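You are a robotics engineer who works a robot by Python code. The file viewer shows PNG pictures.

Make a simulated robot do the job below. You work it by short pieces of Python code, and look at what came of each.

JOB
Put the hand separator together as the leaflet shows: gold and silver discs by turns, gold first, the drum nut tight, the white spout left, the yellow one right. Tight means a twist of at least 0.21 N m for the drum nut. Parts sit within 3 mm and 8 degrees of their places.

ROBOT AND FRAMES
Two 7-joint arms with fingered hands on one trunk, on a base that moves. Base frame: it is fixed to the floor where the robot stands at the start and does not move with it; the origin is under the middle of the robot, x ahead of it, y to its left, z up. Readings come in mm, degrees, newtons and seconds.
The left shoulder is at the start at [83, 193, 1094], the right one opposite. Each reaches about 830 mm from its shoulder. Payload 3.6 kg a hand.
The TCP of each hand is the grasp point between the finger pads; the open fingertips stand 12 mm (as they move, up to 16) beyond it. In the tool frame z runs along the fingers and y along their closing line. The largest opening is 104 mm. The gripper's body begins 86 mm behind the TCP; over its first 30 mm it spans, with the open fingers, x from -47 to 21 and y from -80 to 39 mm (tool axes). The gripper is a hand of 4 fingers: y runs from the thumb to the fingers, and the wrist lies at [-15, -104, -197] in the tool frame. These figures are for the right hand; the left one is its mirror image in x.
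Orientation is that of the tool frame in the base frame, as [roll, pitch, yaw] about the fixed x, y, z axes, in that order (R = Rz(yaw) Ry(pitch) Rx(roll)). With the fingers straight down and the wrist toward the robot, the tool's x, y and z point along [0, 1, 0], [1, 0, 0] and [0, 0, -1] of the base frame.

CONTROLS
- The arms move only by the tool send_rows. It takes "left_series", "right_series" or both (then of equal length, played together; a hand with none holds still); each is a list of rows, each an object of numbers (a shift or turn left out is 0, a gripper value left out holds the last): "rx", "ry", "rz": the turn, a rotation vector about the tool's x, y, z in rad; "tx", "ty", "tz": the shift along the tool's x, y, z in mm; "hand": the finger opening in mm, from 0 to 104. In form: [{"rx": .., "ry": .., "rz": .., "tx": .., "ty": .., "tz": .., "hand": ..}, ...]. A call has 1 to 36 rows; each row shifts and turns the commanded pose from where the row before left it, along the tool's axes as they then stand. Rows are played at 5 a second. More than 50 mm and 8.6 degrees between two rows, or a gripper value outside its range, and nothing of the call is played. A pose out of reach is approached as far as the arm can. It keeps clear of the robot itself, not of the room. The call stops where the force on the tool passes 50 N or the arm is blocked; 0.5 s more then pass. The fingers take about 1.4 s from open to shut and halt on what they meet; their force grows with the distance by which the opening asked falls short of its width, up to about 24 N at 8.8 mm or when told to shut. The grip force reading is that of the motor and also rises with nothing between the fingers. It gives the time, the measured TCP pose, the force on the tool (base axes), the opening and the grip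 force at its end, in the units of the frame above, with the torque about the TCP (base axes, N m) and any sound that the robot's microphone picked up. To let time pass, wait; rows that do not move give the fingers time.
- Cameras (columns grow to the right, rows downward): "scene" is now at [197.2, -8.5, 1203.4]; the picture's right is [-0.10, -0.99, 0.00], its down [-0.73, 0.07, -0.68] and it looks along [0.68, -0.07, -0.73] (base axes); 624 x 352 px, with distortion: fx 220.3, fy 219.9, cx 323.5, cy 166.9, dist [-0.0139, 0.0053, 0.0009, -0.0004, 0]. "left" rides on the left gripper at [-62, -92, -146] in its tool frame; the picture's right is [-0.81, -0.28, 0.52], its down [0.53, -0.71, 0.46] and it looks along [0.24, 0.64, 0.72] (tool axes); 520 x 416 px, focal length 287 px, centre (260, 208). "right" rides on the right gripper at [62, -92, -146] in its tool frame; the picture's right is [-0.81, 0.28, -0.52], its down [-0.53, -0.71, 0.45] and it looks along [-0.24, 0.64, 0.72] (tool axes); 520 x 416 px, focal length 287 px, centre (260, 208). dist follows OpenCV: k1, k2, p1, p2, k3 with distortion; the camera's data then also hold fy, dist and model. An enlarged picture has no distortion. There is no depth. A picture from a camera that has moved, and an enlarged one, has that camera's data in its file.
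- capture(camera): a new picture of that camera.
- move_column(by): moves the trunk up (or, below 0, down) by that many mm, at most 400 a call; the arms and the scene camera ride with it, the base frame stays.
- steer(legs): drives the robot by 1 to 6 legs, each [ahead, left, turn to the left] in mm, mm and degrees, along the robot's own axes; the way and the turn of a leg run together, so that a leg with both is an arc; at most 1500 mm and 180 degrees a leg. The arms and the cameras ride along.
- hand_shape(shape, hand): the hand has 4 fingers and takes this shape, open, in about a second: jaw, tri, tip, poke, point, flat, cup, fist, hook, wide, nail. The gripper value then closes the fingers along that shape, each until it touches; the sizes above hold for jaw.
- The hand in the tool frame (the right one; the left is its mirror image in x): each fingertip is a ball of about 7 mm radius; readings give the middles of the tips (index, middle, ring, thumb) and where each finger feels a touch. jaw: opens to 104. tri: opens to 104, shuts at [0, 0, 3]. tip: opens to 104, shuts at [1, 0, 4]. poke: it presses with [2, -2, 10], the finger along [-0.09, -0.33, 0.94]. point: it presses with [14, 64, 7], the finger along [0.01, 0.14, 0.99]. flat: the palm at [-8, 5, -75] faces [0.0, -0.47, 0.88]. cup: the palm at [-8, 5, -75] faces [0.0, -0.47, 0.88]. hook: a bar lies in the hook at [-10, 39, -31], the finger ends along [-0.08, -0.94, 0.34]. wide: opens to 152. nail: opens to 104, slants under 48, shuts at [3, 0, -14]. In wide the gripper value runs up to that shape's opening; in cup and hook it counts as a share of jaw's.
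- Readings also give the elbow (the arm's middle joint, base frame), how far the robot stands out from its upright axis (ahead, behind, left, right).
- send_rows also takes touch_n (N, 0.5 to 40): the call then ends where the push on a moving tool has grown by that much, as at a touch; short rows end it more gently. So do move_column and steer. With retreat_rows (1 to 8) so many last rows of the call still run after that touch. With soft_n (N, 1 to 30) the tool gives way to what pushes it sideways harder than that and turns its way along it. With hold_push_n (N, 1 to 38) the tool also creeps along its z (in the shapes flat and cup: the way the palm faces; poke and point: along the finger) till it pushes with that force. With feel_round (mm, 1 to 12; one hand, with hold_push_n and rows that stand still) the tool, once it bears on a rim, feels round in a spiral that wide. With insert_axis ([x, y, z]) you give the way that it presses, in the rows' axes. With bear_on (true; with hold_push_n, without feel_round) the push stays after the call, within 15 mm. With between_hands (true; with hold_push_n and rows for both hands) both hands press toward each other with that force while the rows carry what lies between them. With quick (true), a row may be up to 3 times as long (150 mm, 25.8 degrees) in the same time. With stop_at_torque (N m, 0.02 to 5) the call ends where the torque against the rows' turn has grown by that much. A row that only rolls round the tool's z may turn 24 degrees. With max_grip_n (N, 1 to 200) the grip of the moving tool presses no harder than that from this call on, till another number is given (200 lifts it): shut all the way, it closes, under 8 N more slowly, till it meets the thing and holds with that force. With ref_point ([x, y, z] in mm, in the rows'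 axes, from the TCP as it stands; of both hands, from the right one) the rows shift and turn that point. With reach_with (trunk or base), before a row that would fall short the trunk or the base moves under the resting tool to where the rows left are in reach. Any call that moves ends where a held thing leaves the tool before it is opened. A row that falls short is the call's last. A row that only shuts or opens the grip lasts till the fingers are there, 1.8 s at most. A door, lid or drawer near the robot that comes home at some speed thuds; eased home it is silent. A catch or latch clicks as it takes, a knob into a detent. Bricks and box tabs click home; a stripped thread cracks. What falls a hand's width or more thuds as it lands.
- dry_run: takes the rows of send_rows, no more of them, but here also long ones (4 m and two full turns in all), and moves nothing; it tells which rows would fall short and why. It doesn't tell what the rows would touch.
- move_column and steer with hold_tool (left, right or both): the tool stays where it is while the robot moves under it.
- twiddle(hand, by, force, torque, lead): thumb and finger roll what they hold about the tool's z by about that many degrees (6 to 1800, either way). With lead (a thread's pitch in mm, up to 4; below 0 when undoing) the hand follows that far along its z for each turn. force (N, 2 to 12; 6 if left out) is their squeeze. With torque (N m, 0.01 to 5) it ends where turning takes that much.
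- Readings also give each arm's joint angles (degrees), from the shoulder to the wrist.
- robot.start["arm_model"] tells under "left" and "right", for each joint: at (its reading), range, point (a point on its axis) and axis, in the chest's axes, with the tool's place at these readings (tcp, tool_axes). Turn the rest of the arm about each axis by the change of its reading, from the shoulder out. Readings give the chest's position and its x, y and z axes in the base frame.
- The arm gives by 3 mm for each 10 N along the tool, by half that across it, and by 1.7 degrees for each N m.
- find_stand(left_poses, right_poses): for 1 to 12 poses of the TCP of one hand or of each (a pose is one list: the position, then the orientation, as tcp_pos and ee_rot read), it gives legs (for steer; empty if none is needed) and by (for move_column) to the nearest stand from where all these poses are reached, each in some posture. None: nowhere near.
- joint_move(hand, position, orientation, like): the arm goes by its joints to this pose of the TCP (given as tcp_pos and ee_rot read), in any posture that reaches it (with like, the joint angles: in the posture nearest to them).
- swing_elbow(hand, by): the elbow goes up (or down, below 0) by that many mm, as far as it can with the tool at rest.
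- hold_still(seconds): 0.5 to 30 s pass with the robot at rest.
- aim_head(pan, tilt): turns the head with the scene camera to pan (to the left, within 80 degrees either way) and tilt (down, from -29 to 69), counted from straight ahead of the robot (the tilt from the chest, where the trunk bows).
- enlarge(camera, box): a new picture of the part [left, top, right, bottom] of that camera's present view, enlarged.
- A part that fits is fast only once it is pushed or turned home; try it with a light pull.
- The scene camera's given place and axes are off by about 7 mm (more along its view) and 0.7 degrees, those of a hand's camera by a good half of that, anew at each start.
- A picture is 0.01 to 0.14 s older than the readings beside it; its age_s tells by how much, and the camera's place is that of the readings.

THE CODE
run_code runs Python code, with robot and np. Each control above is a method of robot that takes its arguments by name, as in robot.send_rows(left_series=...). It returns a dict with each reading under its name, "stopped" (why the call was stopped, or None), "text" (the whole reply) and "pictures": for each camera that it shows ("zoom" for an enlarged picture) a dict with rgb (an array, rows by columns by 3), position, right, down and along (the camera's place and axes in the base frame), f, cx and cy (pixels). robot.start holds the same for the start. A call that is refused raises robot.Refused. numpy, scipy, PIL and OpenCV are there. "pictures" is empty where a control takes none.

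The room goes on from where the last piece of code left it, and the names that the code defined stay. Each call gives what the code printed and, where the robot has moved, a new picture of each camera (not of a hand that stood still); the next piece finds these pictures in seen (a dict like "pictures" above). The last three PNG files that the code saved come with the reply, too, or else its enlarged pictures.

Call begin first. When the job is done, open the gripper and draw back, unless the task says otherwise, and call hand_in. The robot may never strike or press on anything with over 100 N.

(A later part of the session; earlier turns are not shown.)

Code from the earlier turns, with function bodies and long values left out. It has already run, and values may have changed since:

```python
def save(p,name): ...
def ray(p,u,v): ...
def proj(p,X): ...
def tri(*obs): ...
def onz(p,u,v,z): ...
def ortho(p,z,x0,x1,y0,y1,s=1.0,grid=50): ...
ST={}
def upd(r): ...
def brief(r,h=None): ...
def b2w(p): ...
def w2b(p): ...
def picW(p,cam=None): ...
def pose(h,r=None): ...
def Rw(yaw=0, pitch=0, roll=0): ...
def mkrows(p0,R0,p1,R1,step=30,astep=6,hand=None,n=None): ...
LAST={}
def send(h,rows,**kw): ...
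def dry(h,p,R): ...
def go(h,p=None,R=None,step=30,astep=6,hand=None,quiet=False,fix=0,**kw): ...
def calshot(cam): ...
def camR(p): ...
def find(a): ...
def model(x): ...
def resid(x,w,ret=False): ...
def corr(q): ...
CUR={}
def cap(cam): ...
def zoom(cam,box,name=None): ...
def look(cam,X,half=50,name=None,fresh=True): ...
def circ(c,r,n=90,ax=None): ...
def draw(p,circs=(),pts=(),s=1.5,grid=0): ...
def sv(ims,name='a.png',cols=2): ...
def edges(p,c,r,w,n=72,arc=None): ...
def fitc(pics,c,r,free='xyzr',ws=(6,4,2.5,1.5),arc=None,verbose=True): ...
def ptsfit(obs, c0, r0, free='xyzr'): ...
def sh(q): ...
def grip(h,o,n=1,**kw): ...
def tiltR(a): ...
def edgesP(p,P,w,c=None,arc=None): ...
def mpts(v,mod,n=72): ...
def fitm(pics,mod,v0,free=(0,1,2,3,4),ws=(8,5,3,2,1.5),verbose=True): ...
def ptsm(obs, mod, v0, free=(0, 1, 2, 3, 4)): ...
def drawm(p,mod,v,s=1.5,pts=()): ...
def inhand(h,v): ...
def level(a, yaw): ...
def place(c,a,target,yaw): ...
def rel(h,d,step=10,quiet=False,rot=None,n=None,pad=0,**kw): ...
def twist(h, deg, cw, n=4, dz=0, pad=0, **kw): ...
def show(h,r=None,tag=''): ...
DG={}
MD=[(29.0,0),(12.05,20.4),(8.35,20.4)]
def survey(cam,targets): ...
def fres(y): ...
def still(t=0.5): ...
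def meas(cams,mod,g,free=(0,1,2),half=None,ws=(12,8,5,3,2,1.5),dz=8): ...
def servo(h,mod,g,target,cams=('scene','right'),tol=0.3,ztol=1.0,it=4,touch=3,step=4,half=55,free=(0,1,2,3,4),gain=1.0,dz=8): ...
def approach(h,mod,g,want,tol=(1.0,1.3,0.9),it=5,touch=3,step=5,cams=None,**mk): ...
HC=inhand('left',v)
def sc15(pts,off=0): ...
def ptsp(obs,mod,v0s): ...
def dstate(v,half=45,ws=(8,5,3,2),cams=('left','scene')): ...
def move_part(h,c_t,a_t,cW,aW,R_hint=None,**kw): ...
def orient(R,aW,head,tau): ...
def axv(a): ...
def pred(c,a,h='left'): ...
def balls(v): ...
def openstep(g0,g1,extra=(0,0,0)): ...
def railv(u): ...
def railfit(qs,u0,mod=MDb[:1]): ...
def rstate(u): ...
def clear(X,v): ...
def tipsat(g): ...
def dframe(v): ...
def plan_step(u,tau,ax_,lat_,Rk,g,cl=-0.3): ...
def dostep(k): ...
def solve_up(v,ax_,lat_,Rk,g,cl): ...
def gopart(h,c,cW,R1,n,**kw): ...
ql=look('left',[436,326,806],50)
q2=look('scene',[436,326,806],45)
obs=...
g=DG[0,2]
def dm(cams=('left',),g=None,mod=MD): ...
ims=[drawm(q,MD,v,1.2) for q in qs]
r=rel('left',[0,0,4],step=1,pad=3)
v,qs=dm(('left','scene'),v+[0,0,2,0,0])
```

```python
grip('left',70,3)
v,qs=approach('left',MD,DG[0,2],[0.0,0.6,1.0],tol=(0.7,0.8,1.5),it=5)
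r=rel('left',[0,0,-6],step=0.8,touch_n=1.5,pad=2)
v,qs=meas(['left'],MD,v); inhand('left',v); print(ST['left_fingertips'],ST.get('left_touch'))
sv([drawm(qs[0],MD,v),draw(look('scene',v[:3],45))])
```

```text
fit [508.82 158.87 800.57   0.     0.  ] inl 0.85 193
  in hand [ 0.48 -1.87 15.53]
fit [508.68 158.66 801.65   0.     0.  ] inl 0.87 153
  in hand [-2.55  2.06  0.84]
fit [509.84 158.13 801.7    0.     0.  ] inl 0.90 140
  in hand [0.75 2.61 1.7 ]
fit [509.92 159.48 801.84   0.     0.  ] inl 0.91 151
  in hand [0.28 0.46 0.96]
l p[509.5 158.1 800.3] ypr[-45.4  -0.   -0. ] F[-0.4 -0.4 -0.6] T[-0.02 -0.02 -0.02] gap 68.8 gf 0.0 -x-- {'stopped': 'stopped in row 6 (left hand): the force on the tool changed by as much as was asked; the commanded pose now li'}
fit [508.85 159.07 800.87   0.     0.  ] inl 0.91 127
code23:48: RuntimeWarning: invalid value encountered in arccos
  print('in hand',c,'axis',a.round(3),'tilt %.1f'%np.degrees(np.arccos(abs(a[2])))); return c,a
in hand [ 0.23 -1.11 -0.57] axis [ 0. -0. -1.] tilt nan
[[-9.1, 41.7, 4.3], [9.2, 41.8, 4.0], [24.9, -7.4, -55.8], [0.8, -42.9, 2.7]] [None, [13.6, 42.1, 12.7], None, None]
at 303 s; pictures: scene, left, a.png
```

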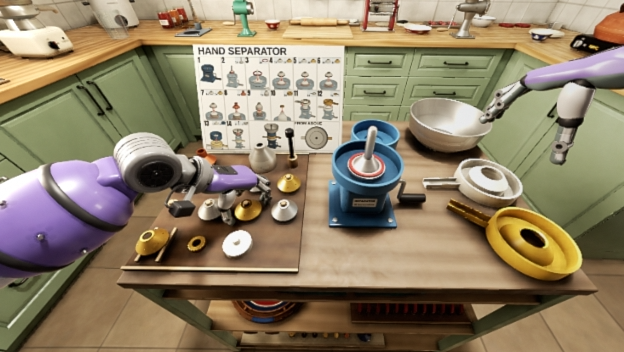

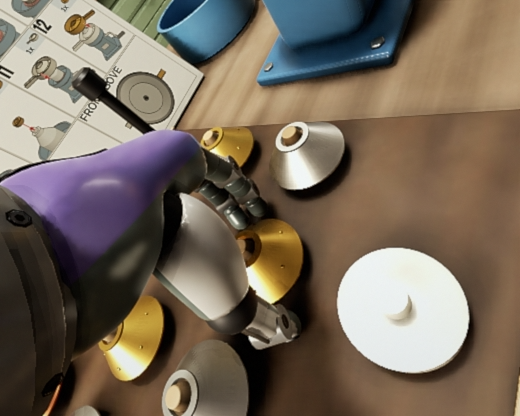

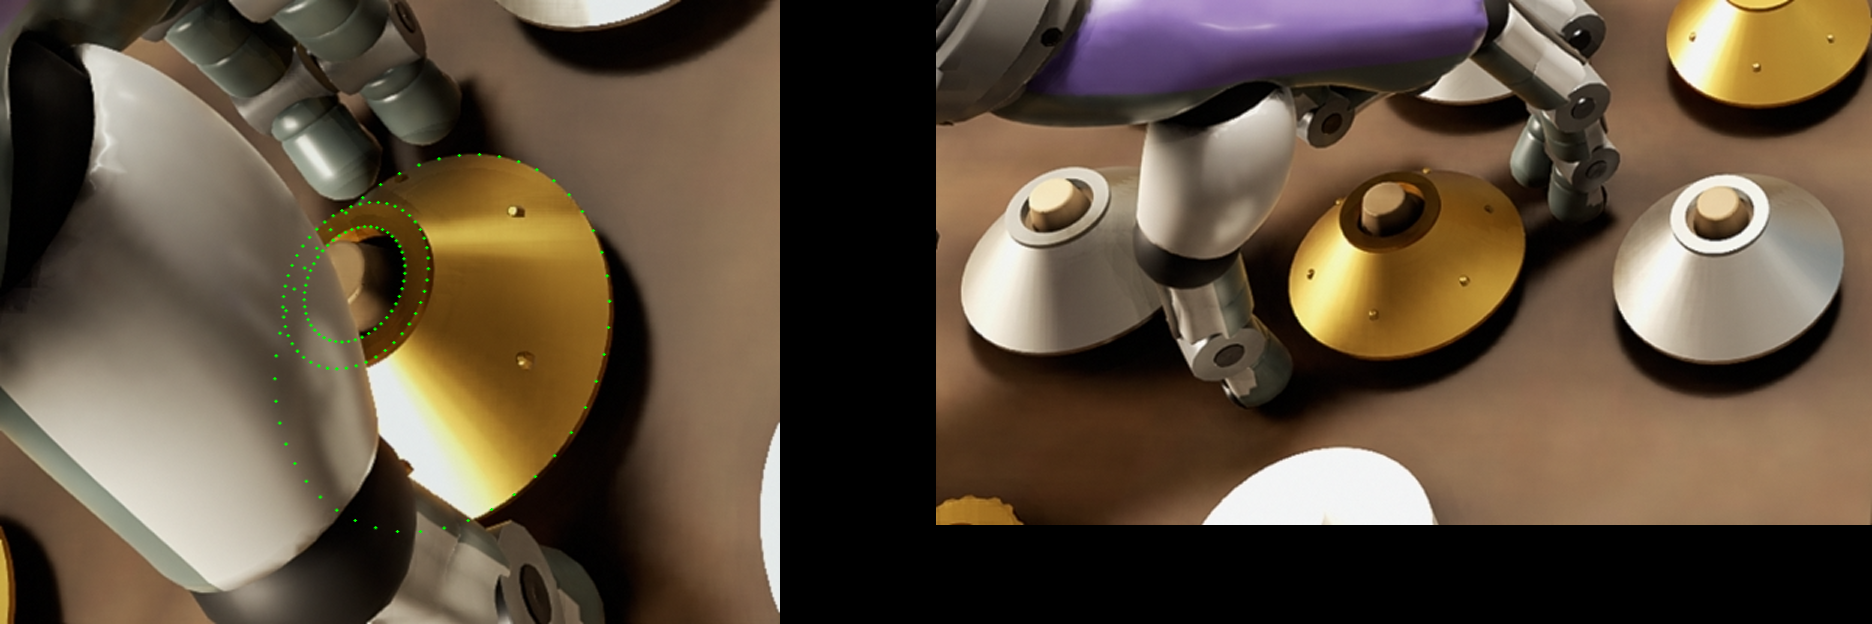

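```python
def inhand(h,v):
    p,R=pose(h); c=R.T@(v[:3]-p); a=R.T@tiltR(v[3:5])[:,2]
    print('in hand',c,'axis',a.round(3),'tilt %.1f'%np.degrees(np.arccos(min(1,abs(a[2]))))); return c,a
p,R=pose('left'); go('left',p+R@[0.2,-1.4,-0.2],Rw(-45,0.8),step=0.7); still()
v,qs=meas(['left'],MD,v); inhand('left',v)
r=grip('left',57,4,max_grip_n=1.5); show('left'); print(r['left_fingertips'],r.get('left_touch'))
v,qs=dm(('left',),v); ims=[drawm(qs[0],MD,v,1.2),draw(look('scene',v[:3],45),s=1.2)]
r=grip('left',52,5); show('left'); print(r['left_fingertips'],r.get('left_touch'))
v,qs=dm(('left',),v); ims+=[drawm(qs[0],MD,v,1.2),draw(look('scene',v[:3],45),s=1.2)]
sv(ims)
```

```text
l p[508.3 159.3 801.3] ypr[-44.9   0.5   0. ] F[-1.   0.3 -0.4] T[0.01 0.02 0.  ] gap 68.9 gf 0.1  
fit [509.56 158.42 802.46   0.     0.  ] inl 0.91 137
in hand [ 0.27  1.57 -1.15] axis [-0.    0.01 -1.  ] tilt 0.5
l p[508.3 159.3 801.3] ypr[-44.9   0.5   0. ] Fm[ 0.2  0.  -0. ] T[-0.01  0.   -0.01] gap 55.8 gf 0.1  
[[-8.9, 34.6, 3.7], [8.7, 34.7, 3.6], [25.1, -6.3, -55.1], [-0.4, -35.7, 3.2]] None
fit [509.67 158.48 802.39   0.08  -0.14] inl 0.86 140
in hand [ 0.39  1.6  -1.07] axis [-0.    0.01 -1.  ] tilt 0.5
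l p[508.3 159.3 801.4] ypr[-44.9   0.5   0. ] Fm[-0.2  0.2  0.4] T[ 0.01  0.01 -0.01] gap 52.1 gf 1.3 x--x 
[[-8.9, 33.5, 3.5], [9.2, 32.6, 4.4], [25.1, -6.3, -58.5], [-0.3, -33.8, 2.6]] [[-7.7, 29.2, -0.5], None, None, [-0.1, -31.5, 3.8]]
fit [509.52 158.77 804.35   2.82  -5.58] inl 0.81 145
in hand [ 0.49  1.31 -2.94] axis [-0.1  -0.03 -0.99] tilt 6.1
at 307 s; pictures: scene, left, a.png
```

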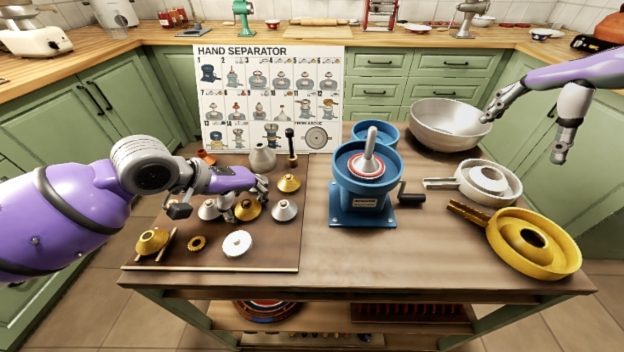

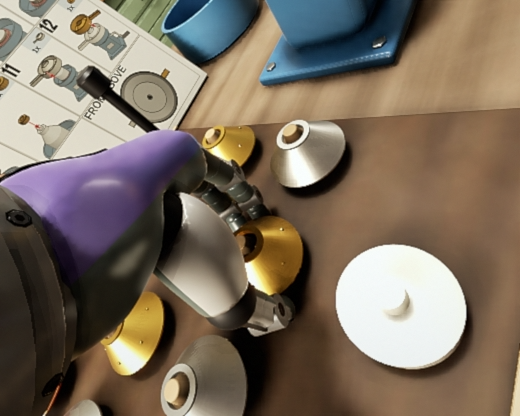

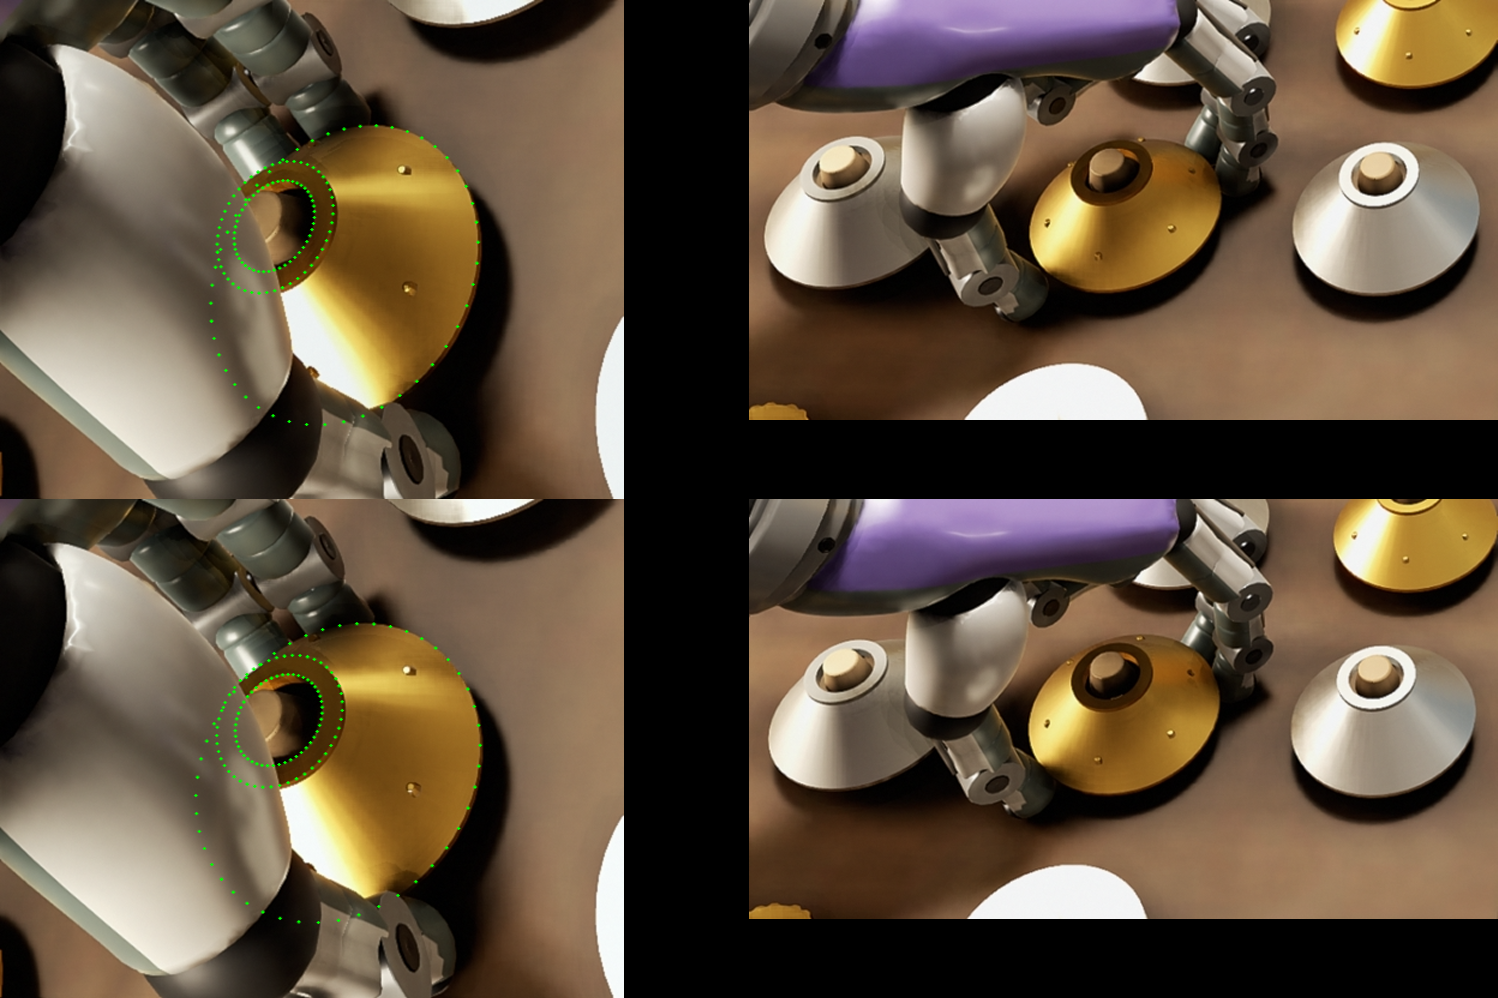

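```python
def st(): show('left'); print('    ',ST['left_fingertips'],LAST['r'].get('left_touch'))
r=send('left',[dict(tx=0.0)]*10); st(); v,qs=dm(('left',),v)
r=rel('left',[0,0,4],step=1,pad=5,quiet=True); st(); v,qs=dm(('left',),v+[0,0,3,0,0]); ims=[drawm(qs[0],MD,v,1.2),draw(look('scene',v[:3],45),s=1.2)]
r=send('left',[dict(tx=0.0)]*25); st(); v,qs=dm(('left',),v); ims+=[drawm(qs[0],MD,v,1.2),draw(look('scene',v[:3],45),s=1.2)]
sv(ims)
```

```text
l p[508.3 159.3 801.4] ypr[-44.9   0.5   0. ] Fm[ 0.1 -0.   0.2] T[0.01 0.02 0.02] gap 52.0 gf 0.7 x--x 
     [[-8.9, 33.5, 3.5], [9.2, 32.6, 4.4], [25.3, -7.2, -57.4], [-0.3, -33.8, 2.6]] [[-8.6, 29.2, 0.0], None, None, [-0.8, -30.6, 4.4]]
fit [509.66 158.66 804.02   3.15  -6.23] inl 0.82 146
in hand [ 0.51  1.48 -2.61] axis [-0.12 -0.03 -0.99] tilt 6.8
l p[508.4 158.8 803.8] ypr[-44.9   0.5   0. ] Fm[ 0.   0.2 -0.1] T[-0.05 -0.    0.02] gap 51.9 gf 0.3 x--x 
     [[-8.9, 33.5, 3.5], [9.2, 32.6, 4.4], [25.3, -7.2, -57.4], [-0.3, -33.8, 2.6]] [[-8.4, 28.8, -0.5], None, None, [0.7, -26.2, -0.1]]
fit [509.41 156.96 806.43   1.51  -5.09] inl 0.86 138
in hand [-0.57  2.01 -2.61] axis [-0.08 -0.04 -1.  ] tilt 5.1
l p[508.4 158.8 803.8] ypr[-44.9   0.5   0. ] Fm[ 0.2  0.  -0.1] T[-0.02  0.02  0.01] gap 51.9 gf 0.6 x--x 
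     [[-8.9, 33.5, 3.5], [9.2, 32.6, 4.4], [25.3, -7.2, -57.4], [-0.3, -33.8, 2.6]] [[-7.8, 28.8, -1.0], None, None, [1.0, -27.6, -0.1]]
fit [509.48 156.92 806.28   1.52  -5.03] inl 0.85 133
in hand [-0.55  2.08 -2.46] axis [-0.08 -0.04 -1.  ] tilt 5.0
at 316 s; pictures: scene, left, a.png
```

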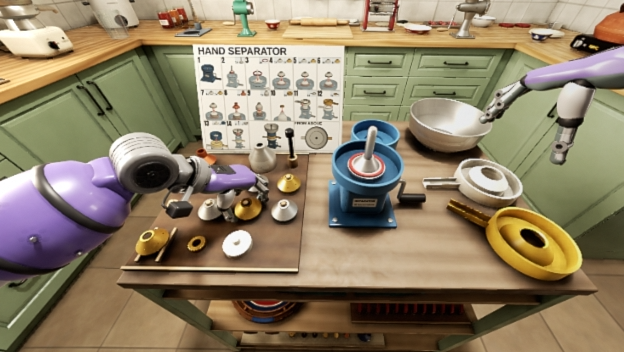

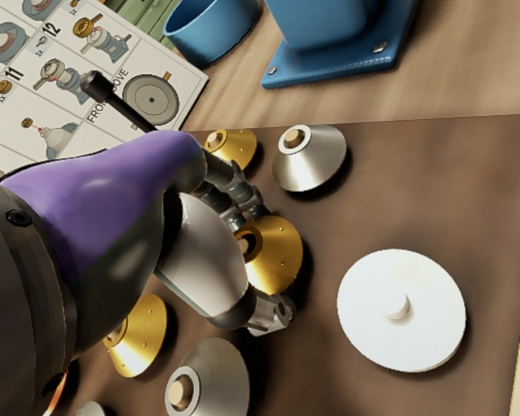

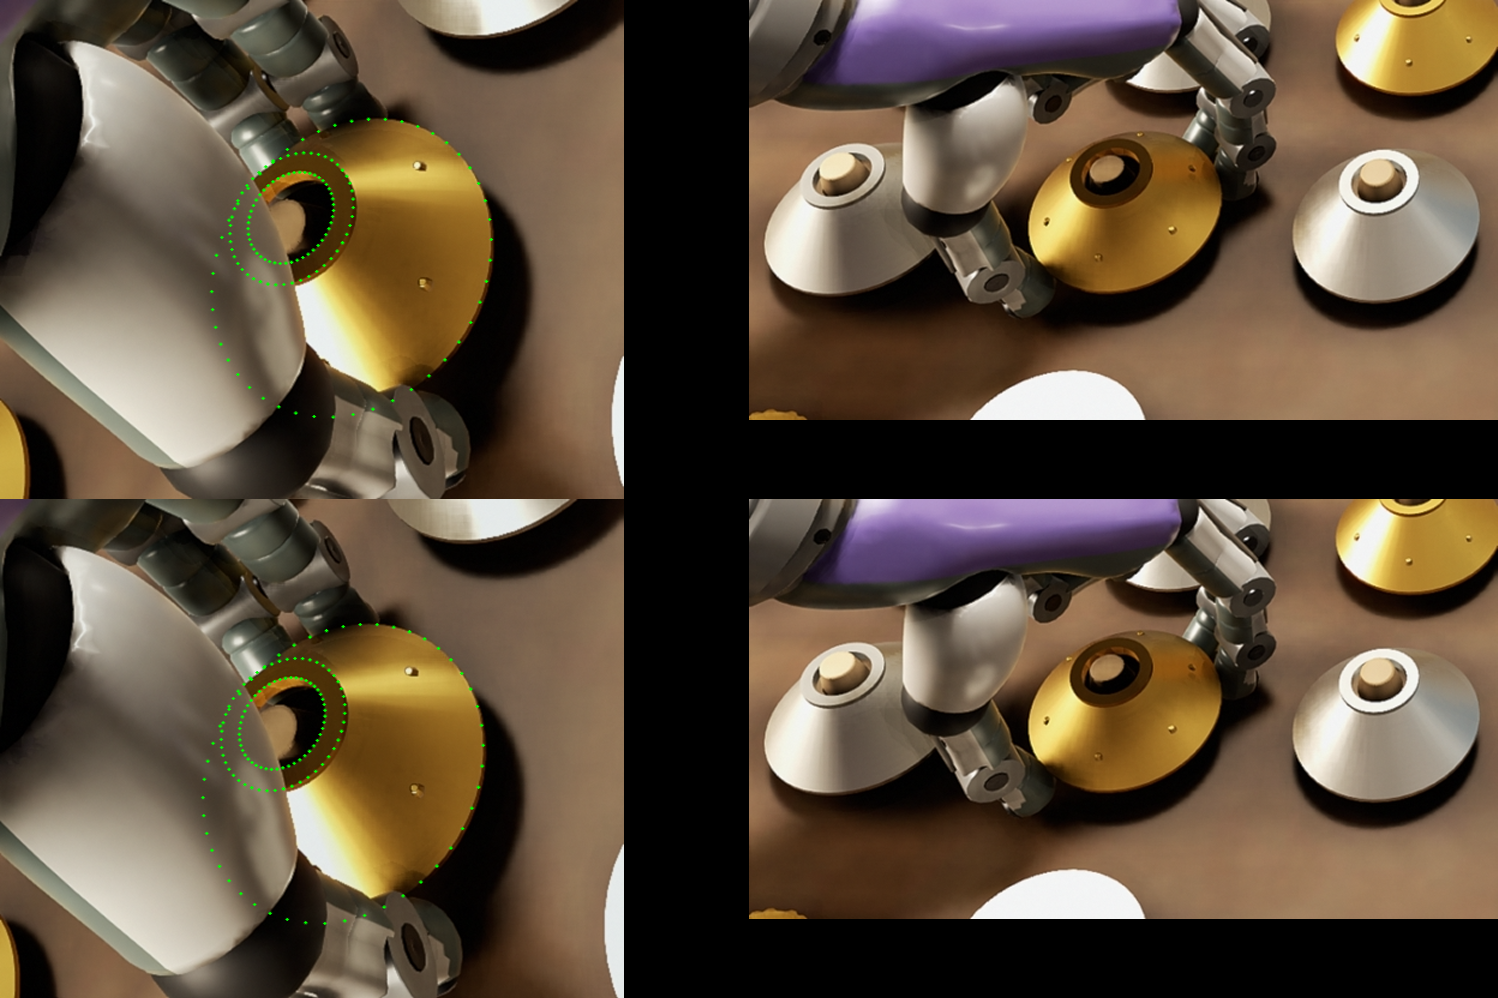

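```python
r=rel('left',[0,0,8],step=2,pad=2,quiet=True); st(); v,qs=dm(('left',),v+[0,0,8,0,0])
rows=[]
for k in range(2): rows+=[dict(tx=6.0),dict(tx=-12.0),dict(tx=6.0),dict(tx=0.0),dict(ty=6.0),dict(ty=-12.0),dict(ty=6.0),dict(tx=0.0)]
r=send('left',rows+[dict(tx=0.0)]*3); st(); v,qs=dm(('left',),v); HC=inhand('left',v)
sv([drawm(qs[0],MD,v),draw(look('scene',v[:3],45))])
```

```text
l p[508.1 158.7 812.4] ypr[-44.9   0.5   0.1] Fm[ 0.1 -0.3 -0.1] T[ 0.01 -0.    0.01] gap 51.9 gf 0.0 x--x 
     [[-8.9, 33.5, 3.5], [9.2, 32.6, 4.4], [25.3, -7.2, -57.4], [-0.3, -33.8, 2.6]] [[-8.1, 28.6, -0.9], None, None, [1.4, -27.2, 0.3]]
fit [508.46 158.24 815.72   1.64  -5.01] inl 0.85 130
in hand [-0.01  0.6  -3.32] axis [-0.08 -0.03 -1.  ] tilt 5.0
l p[508.1 159.4 811. ] ypr[-44.9   0.5   0.1] Fm[ 0.   0.3 -0.1] T[-0.01 -0.04  0.  ] gap 51.9 gf 0.3 x--x 
     [[-8.9, 33.5, 3.5], [9.2, 32.6, 4.4], [25.3, -7.2, -57.4], [-0.3, -33.8, 2.6]] [[-7.2, 29.7, -1.2], None, None, [1.1, -26.8, 0.2]]
fit [508.75 158.22 815.14   1.45  -4.93] inl 0.85 142
in hand [-0.34  1.33 -4.13] axis [-0.08 -0.03 -1.  ] tilt 4.8
in hand [-0.34  1.33 -4.13] axis [-0.08 -0.03 -1.  ] tilt 4.8
at 321 s; pictures: scene, left, a.png
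```

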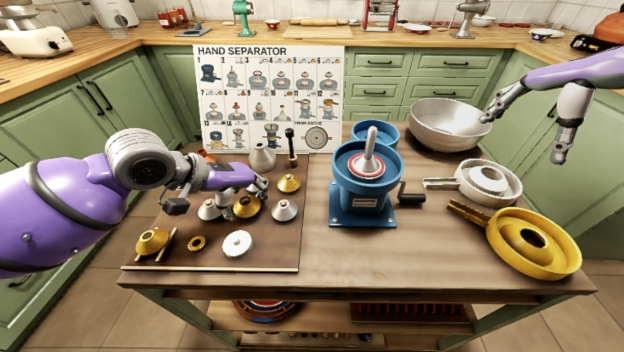

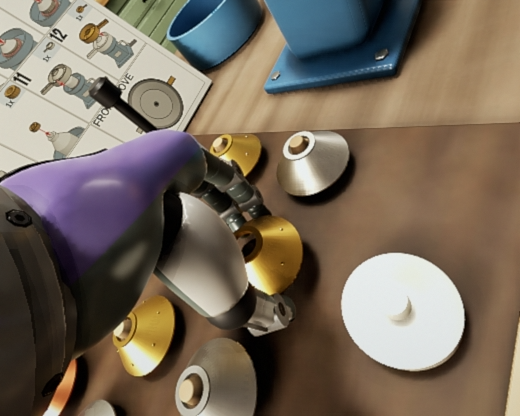

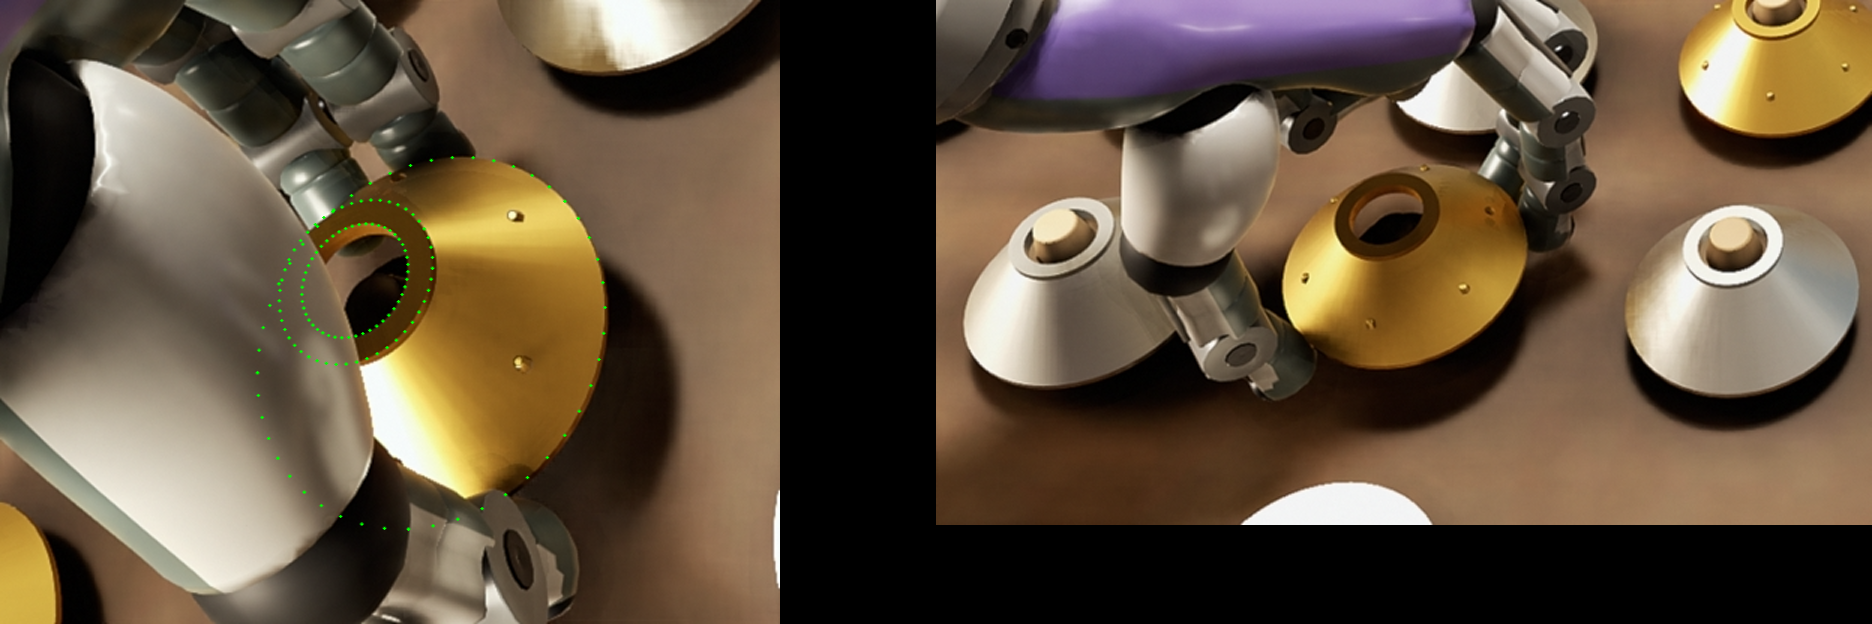

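```python
qs=[look(c_,[541.5,-97.5,985],25) for c_ in('scene','right')]
tc,tr_=fitc(qs,[541.5,-97.5,994.7],5.8,ws=(6,4,2.5,1.5))
ims=[draw(q,[(tc,tr_),(tc-[0,0,3],8)],s=1.2) for q in qs]
TUBE=tc.copy()
def carry(h,HC,target,yaw,step=20,**kw):
    p,R=place(*HC,target,yaw); return go(h,p,R,step=step,astep=3,**kw)
carry('left',HC,[509,158,850],-45,step=8,quiet=True)
carry('left',HC,[520,110,1015],-50,step=18,quiet=True)
carry('left',HC,[TUBE[0],TUBE[1],1012],-55,step=18); still()
v,qs=dm(('scene','right')); HC=inhand('left',v); st()
sv(ims+[drawm(q,MD,v,1.2) for q in qs])
```

```text
c [541.87 -97.34 995.52] r 6.09 med 0.23 137
l p[ 540.4  -95.2 1006.7] ypr[-54.8  -2.1  -4.6] F[-0.2  0.5 -0.5] T[0.02 0.02 0.01] gap 51.9 gf 0.8 x--x 
fit [ 541.11  -94.62 1011.07   -0.51    1.67] inl 0.83 212
in hand [ 0.67 -0.13 -4.43] axis [-0.05 -0.03 -1.  ] tilt 3.2
in hand [ 0.67 -0.13 -4.43] axis [-0.05 -0.03 -1.  ] tilt 3.2
l p[ 540.4  -95.2 1006.7] ypr[-54.8  -2.1  -4.6] F[-0.2  0.5 -0.5] T[0.02 0.02 0.01] gap 51.9 gf 0.8 x--x 
     [[-8.9, 33.5, 3.5], [9.2, 32.6, 4.4], [25.3, -7.2, -57.4], [-0.3, -33.8, 2.6]] [[-8.0, 29.1, -0.7], None, None, [1.3, -27.0, 0.6]]
at 328 s; pictures: scene, left, a.png
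```

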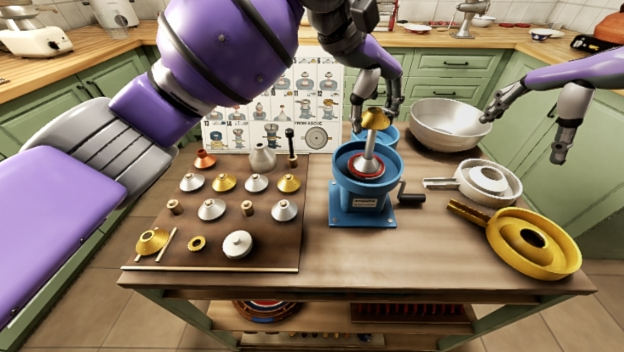

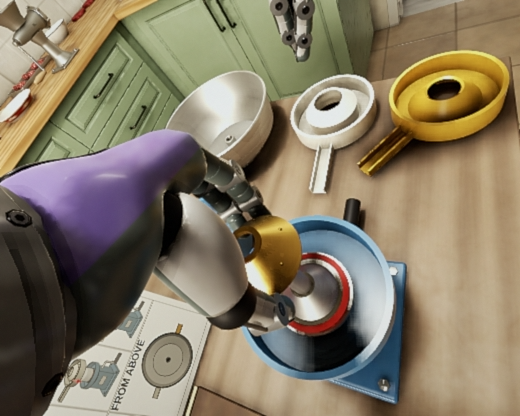

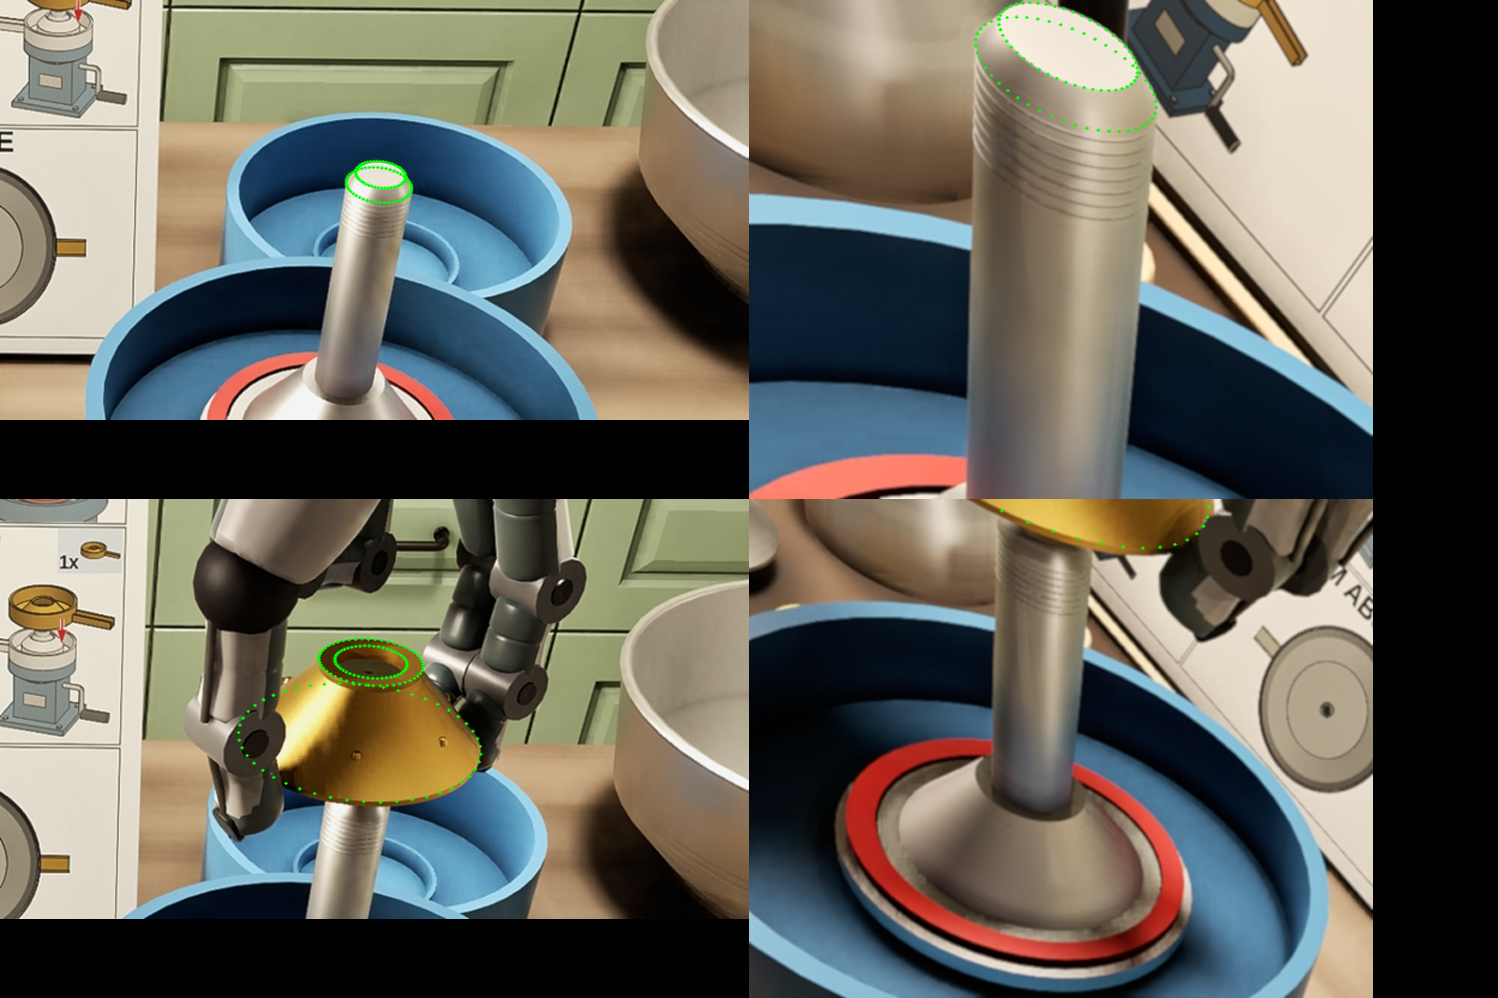

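```python
go('right',[500,-322,1055],Rw(20),step=15)
def servo_hole(h,mod,v,hz,target,tol=0.6,ztol=2,it=4,cams=('scene','right'),half=42,step=4,dz=10):
    for i in range(it+1):
        qs=[look(c_,v[:3]+[0,0,dz],half) for c_ in cams]
        v=fitm(qs,mod,v,free=(0,1,2),ws=(14,9,5),verbose=False); v=fitm(qs,mod,v,ws=(5,3,2))
        c=v[:3]+tiltR(v[3:5])[:,2]*hz; d=np.array(target)-c; print('   off',-d)
        if (np.hypot(*d[:2])<tol and abs(d[2])<ztol) or i==it or fitm.q<0.45: break
        if abs(d[2])<ztol: d[2]=0
        k=1 if np.linalg.norm(d)>2.5 else 0.65
        r=rel(h,d*k,step=step,pad=3,touch_n=3,quiet=True); v[:3]+=d*k
        if r['stopped']: break
    return v,qs
v,qs=servo_hole('left',MD,v,19,TUBE+[0,0,5])
sv([drawm(q,MD,v,1.4) for q in qs])
```

```text
r p[ 500.8 -321.7 1055.5] ypr[20.   0.1  0. ] F[-0.8 -0.2  0.4] T[-0.   -0.01  0.02] gap 103.7 gf 0.0  
fit [ 541.83  -93.88 1011.43   -0.74    1.17] inl 0.58 389
   off [ 0.35  3.71 29.9 ]
fit [541.55 -98.75 981.84  -0.58   0.95] inl 0.58 397
   off [-0.   -1.22  0.32]
fit [541.38 -97.96 981.92  -0.63   0.99] inl 0.58 386
   off [-0.16 -0.42  0.39]
at 333 s; pictures: scene, right, left, a.png
```

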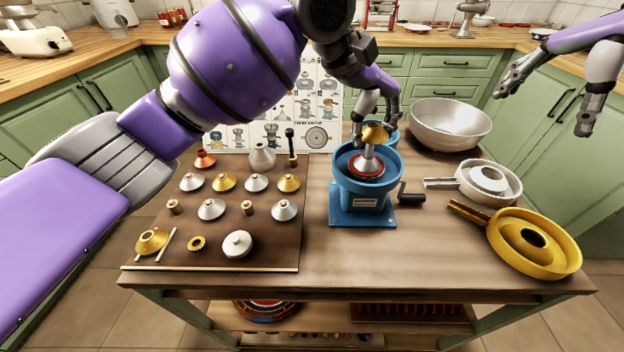

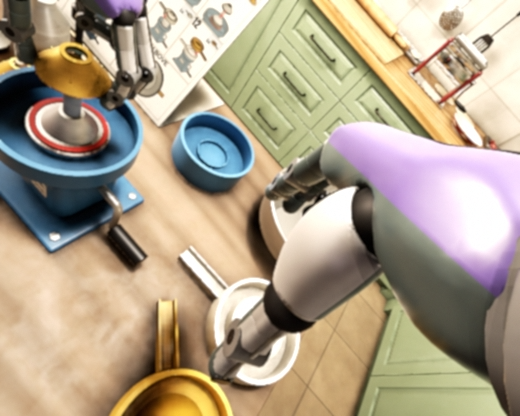

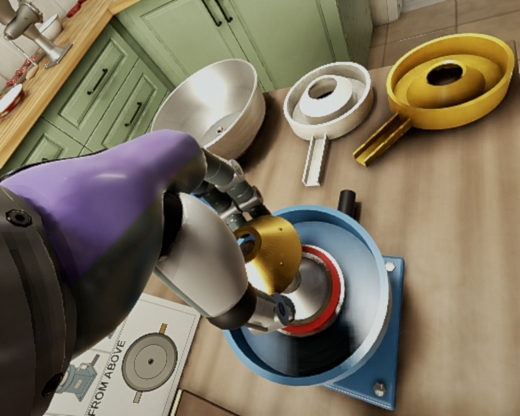

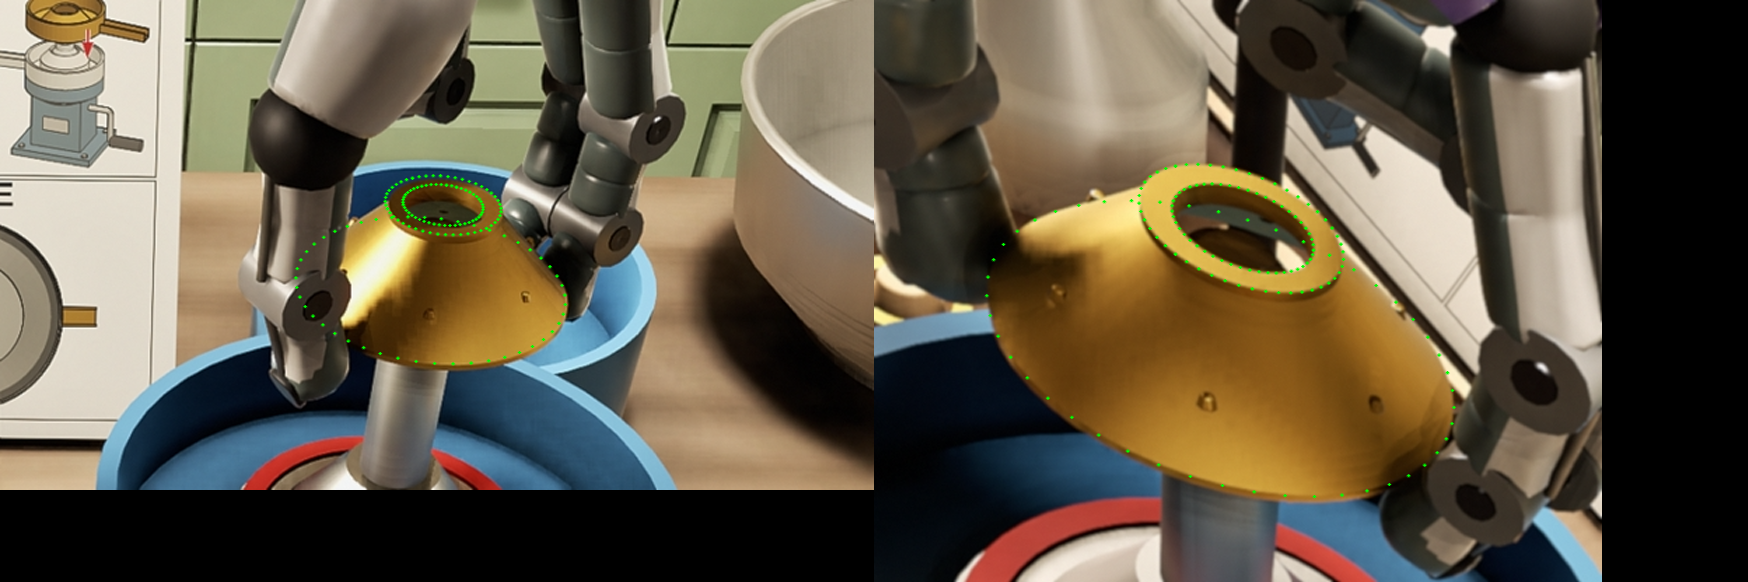

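```python
MH=[(70.63,0),(65.54,0)]; HOUS=np.array([540.95,-97.47,921.2])
ANC={}
def anchor(cam,mod=MH,ref=HOUS):
    ANC.pop(cam,None)
    q=look(cam,ref,85); v=fitm([q],mod,ref,free=(0,1),ws=(6,4,2.5,1.5),verbose=False)
    ANC[cam]=(CUR[cam]['position'].copy(),ref-v[:3]); print('anchor',cam,ref-v[:3],'q %.2f'%fitm.q)
def zoom(cam,box,name=None):
    r=robot.enlarge(camera=cam,box=[int(round(b)) for b in box]); p=corr(picW(r['pictures']['zoom'],cam))
    if cam in ANC and np.linalg.norm(ANC[cam][0]-p['position'])<1.5: p['position']=p['position']+ANC[cam][1]
    if name: save(p,name)
    return p
anchor('scene'); anchor('right')
v,qs=servo_hole('left',MD,v,19,TUBE+[0,0,5],it=2)
rel('left',[0,0,-16],step=1.5,touch_n=2,pad=2); st()
v,qs=dm(('scene','right'),v-[0,0,16,0,0])
sv([drawm(q,MD,v,1.4) for q in qs])
```

```text
anchor scene [-0.3  -0.04  0.  ] q 0.98
anchor right [-0.72 -0.76  0.  ] q 0.93
fit [540.84 -98.45 981.64  -0.6    1.06] inl 0.73 391
   off [-0.68 -0.91  0.12]
fit [540.98 -98.27 981.61  -0.58   1.03] inl 0.74 389
   off [-0.55 -0.74  0.09]
fit [541.99 -97.29 982.66  -0.55   0.93] inl 0.73 387
   off [0.43 0.23 1.14]
l p[541.1 -96.8 970. ] ypr[-55.2  -2.   -4.4] F[-0.3  0.1  0.4] T[ 0.   -0.02  0.01] gap 51.9 gf 0.0  {'stopped': 'stopped in row 7 (left hand): the held thing left the tool; the commanded pose is now the measured one'}
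l p[541.1 -96.8 970. ] ypr[-55.2  -2.   -4.4] F[-0.3  0.1  0.4] T[ 0.   -0.02  0.01] gap 51.9 gf 0.0  {'stopped': 'stopped in row 7 (left hand): the held thing left the tool; the commanded pose is now the measured one'}
     [[-8.9, 33.5, 3.5], [9.2, 32.6, 4.4], [24.9, -7.0, -54.7], [-0.3, -33.8, 2.6]] None
fit [542.36 -98.1  970.29  -6.27   2.97] inl 0.44 299
in hand [ 0.23  1.76 -0.37] axis [ 0.03 -0.1  -0.99] tilt 5.7
at 337 s; pictures: scene, left, a.png
```

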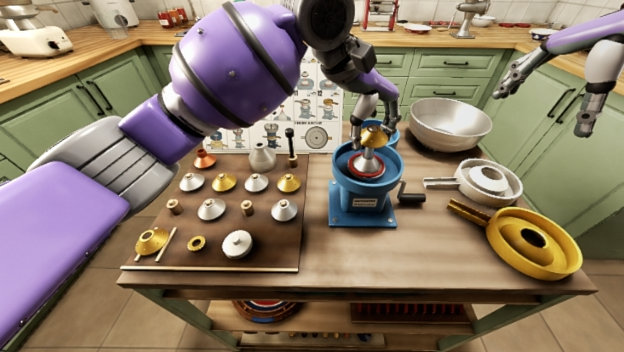

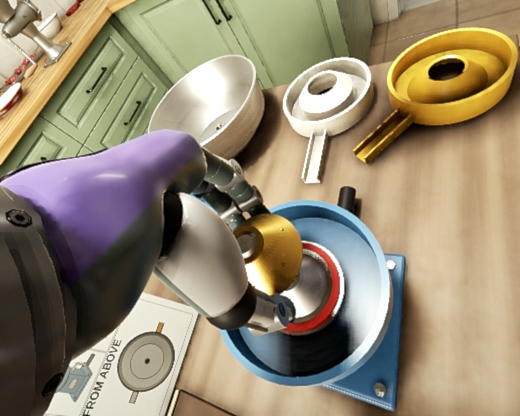

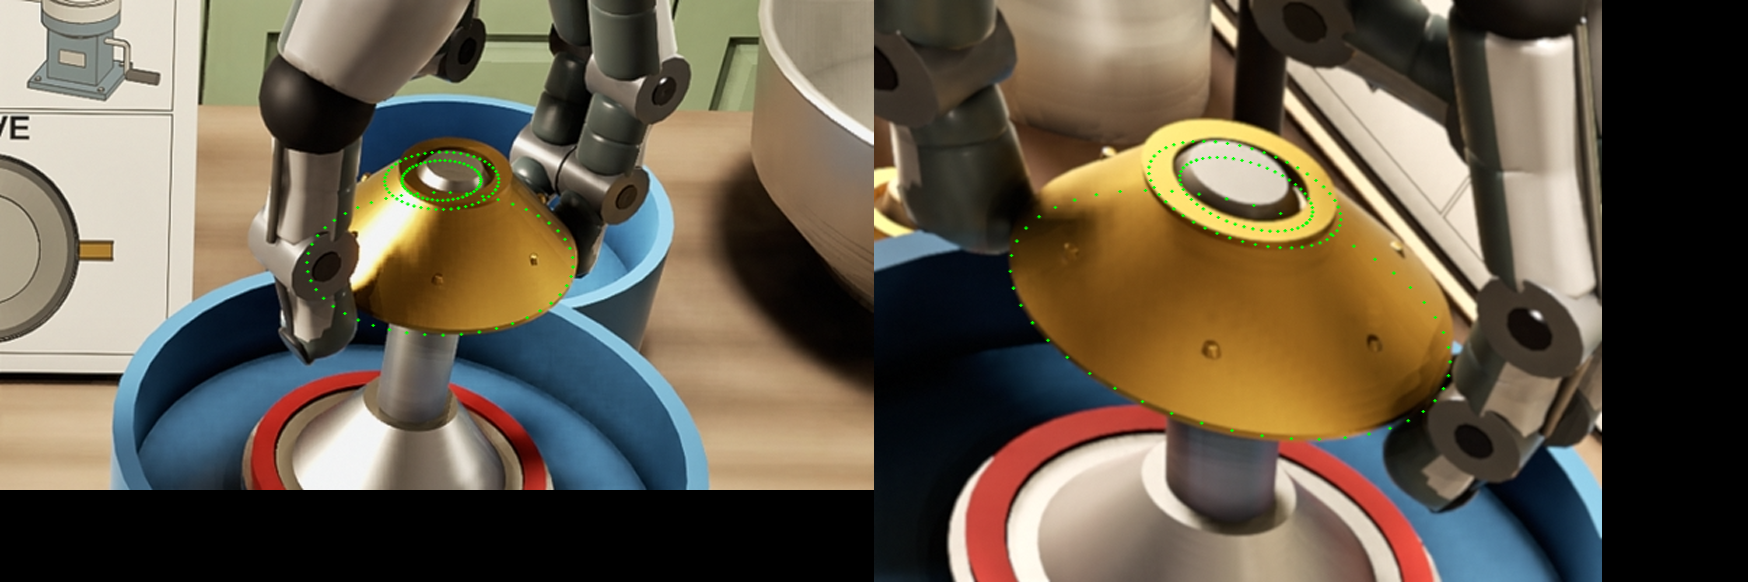

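```python
rel('left',[0,0,-12],step=2,touch_n=2,pad=2)
ims=[look(c_,[541.5,-97.5,970],50) for c_ in('scene','right')]
sv([draw(q,s=1.4) for q in ims])
```

```text
l p[541.  -96.1 956.2] ypr[-55.2  -2.1  -4.5] Fm[-0.  -0.3 -0.2] T[-0.02  0.02  0.  ] gap 52.1 gf 0.1
at 338 s; pictures: scene, left, a.png
```

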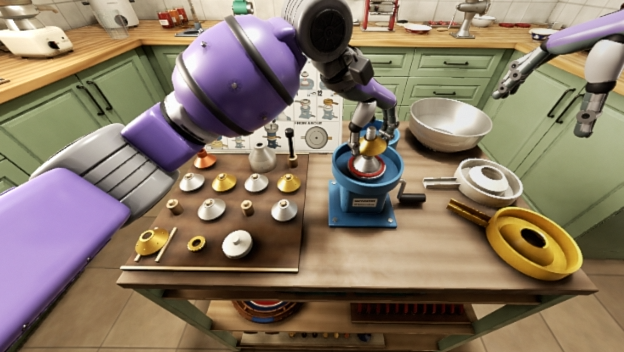

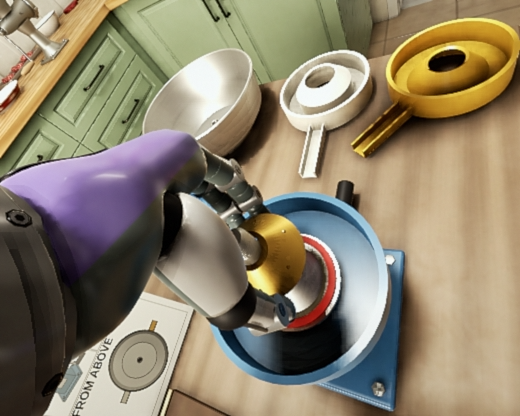

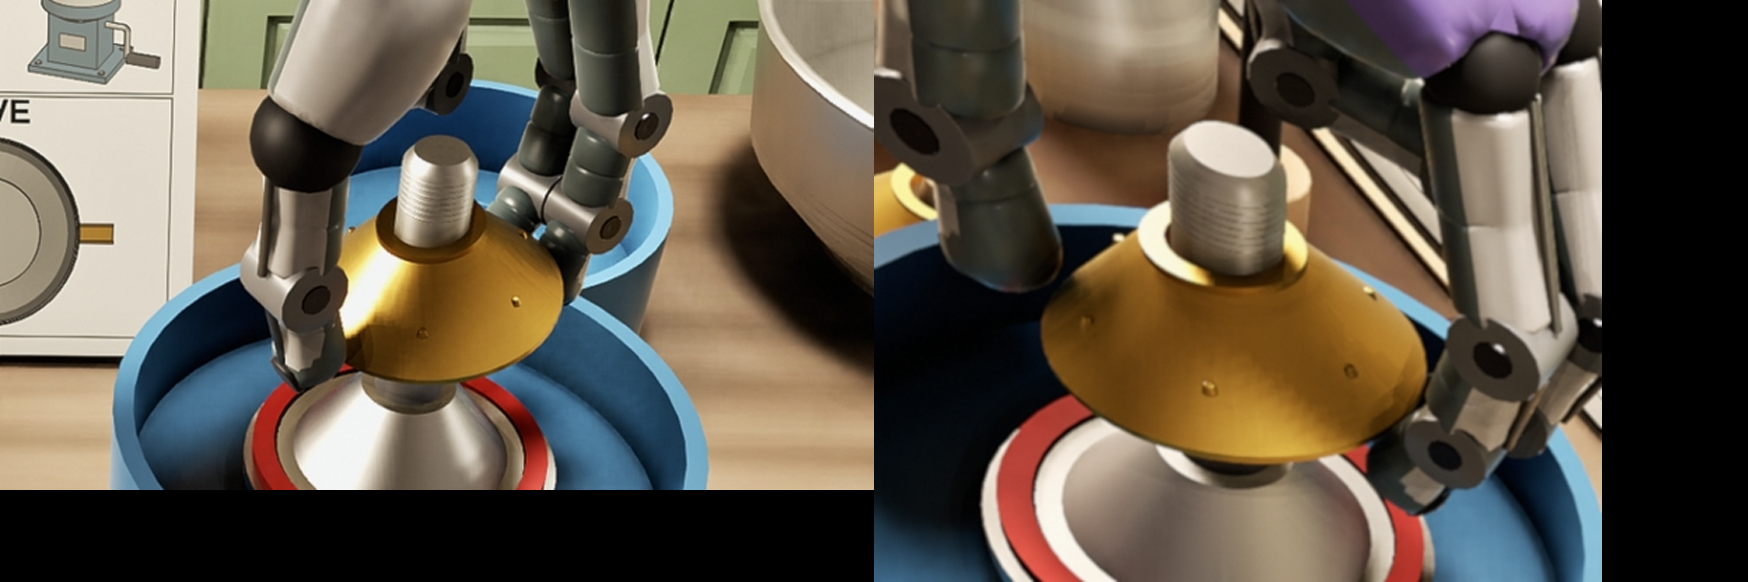

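```python
rel('left',[0,0,-26],step=4,touch_n=2.5,pad=1)
grip('left',74,3); show('left')
v,qs=dm(('scene','right'),np.array([541.8,-97.4,912,0,0]))
sv([drawm(q,MD,v,1.4) for q in qs])
```

```text
l p[540.2 -98.  931.2] ypr[-55.2  -2.1  -4.5] F[ 0.8 -0.2 -0.9] T[-0.03 -0.01  0.03] gap 52.1 gf 0.2  
l p[540.2 -98.1 931.6] ypr[-55.2  -2.1  -4.5] Fm[-0.   0.  -0.1] T[0.   0.   0.01] gap 72.6 gf 0.0  
fit [541.08 -97.14 913.85   0.19  -0.33] inl 0.80 322
in hand [ 2.63  0.37 17.59] axis [-0.09 -0.04 -1.  ] tilt 5.3
at 341 s; pictures: scene, left, a.png
```

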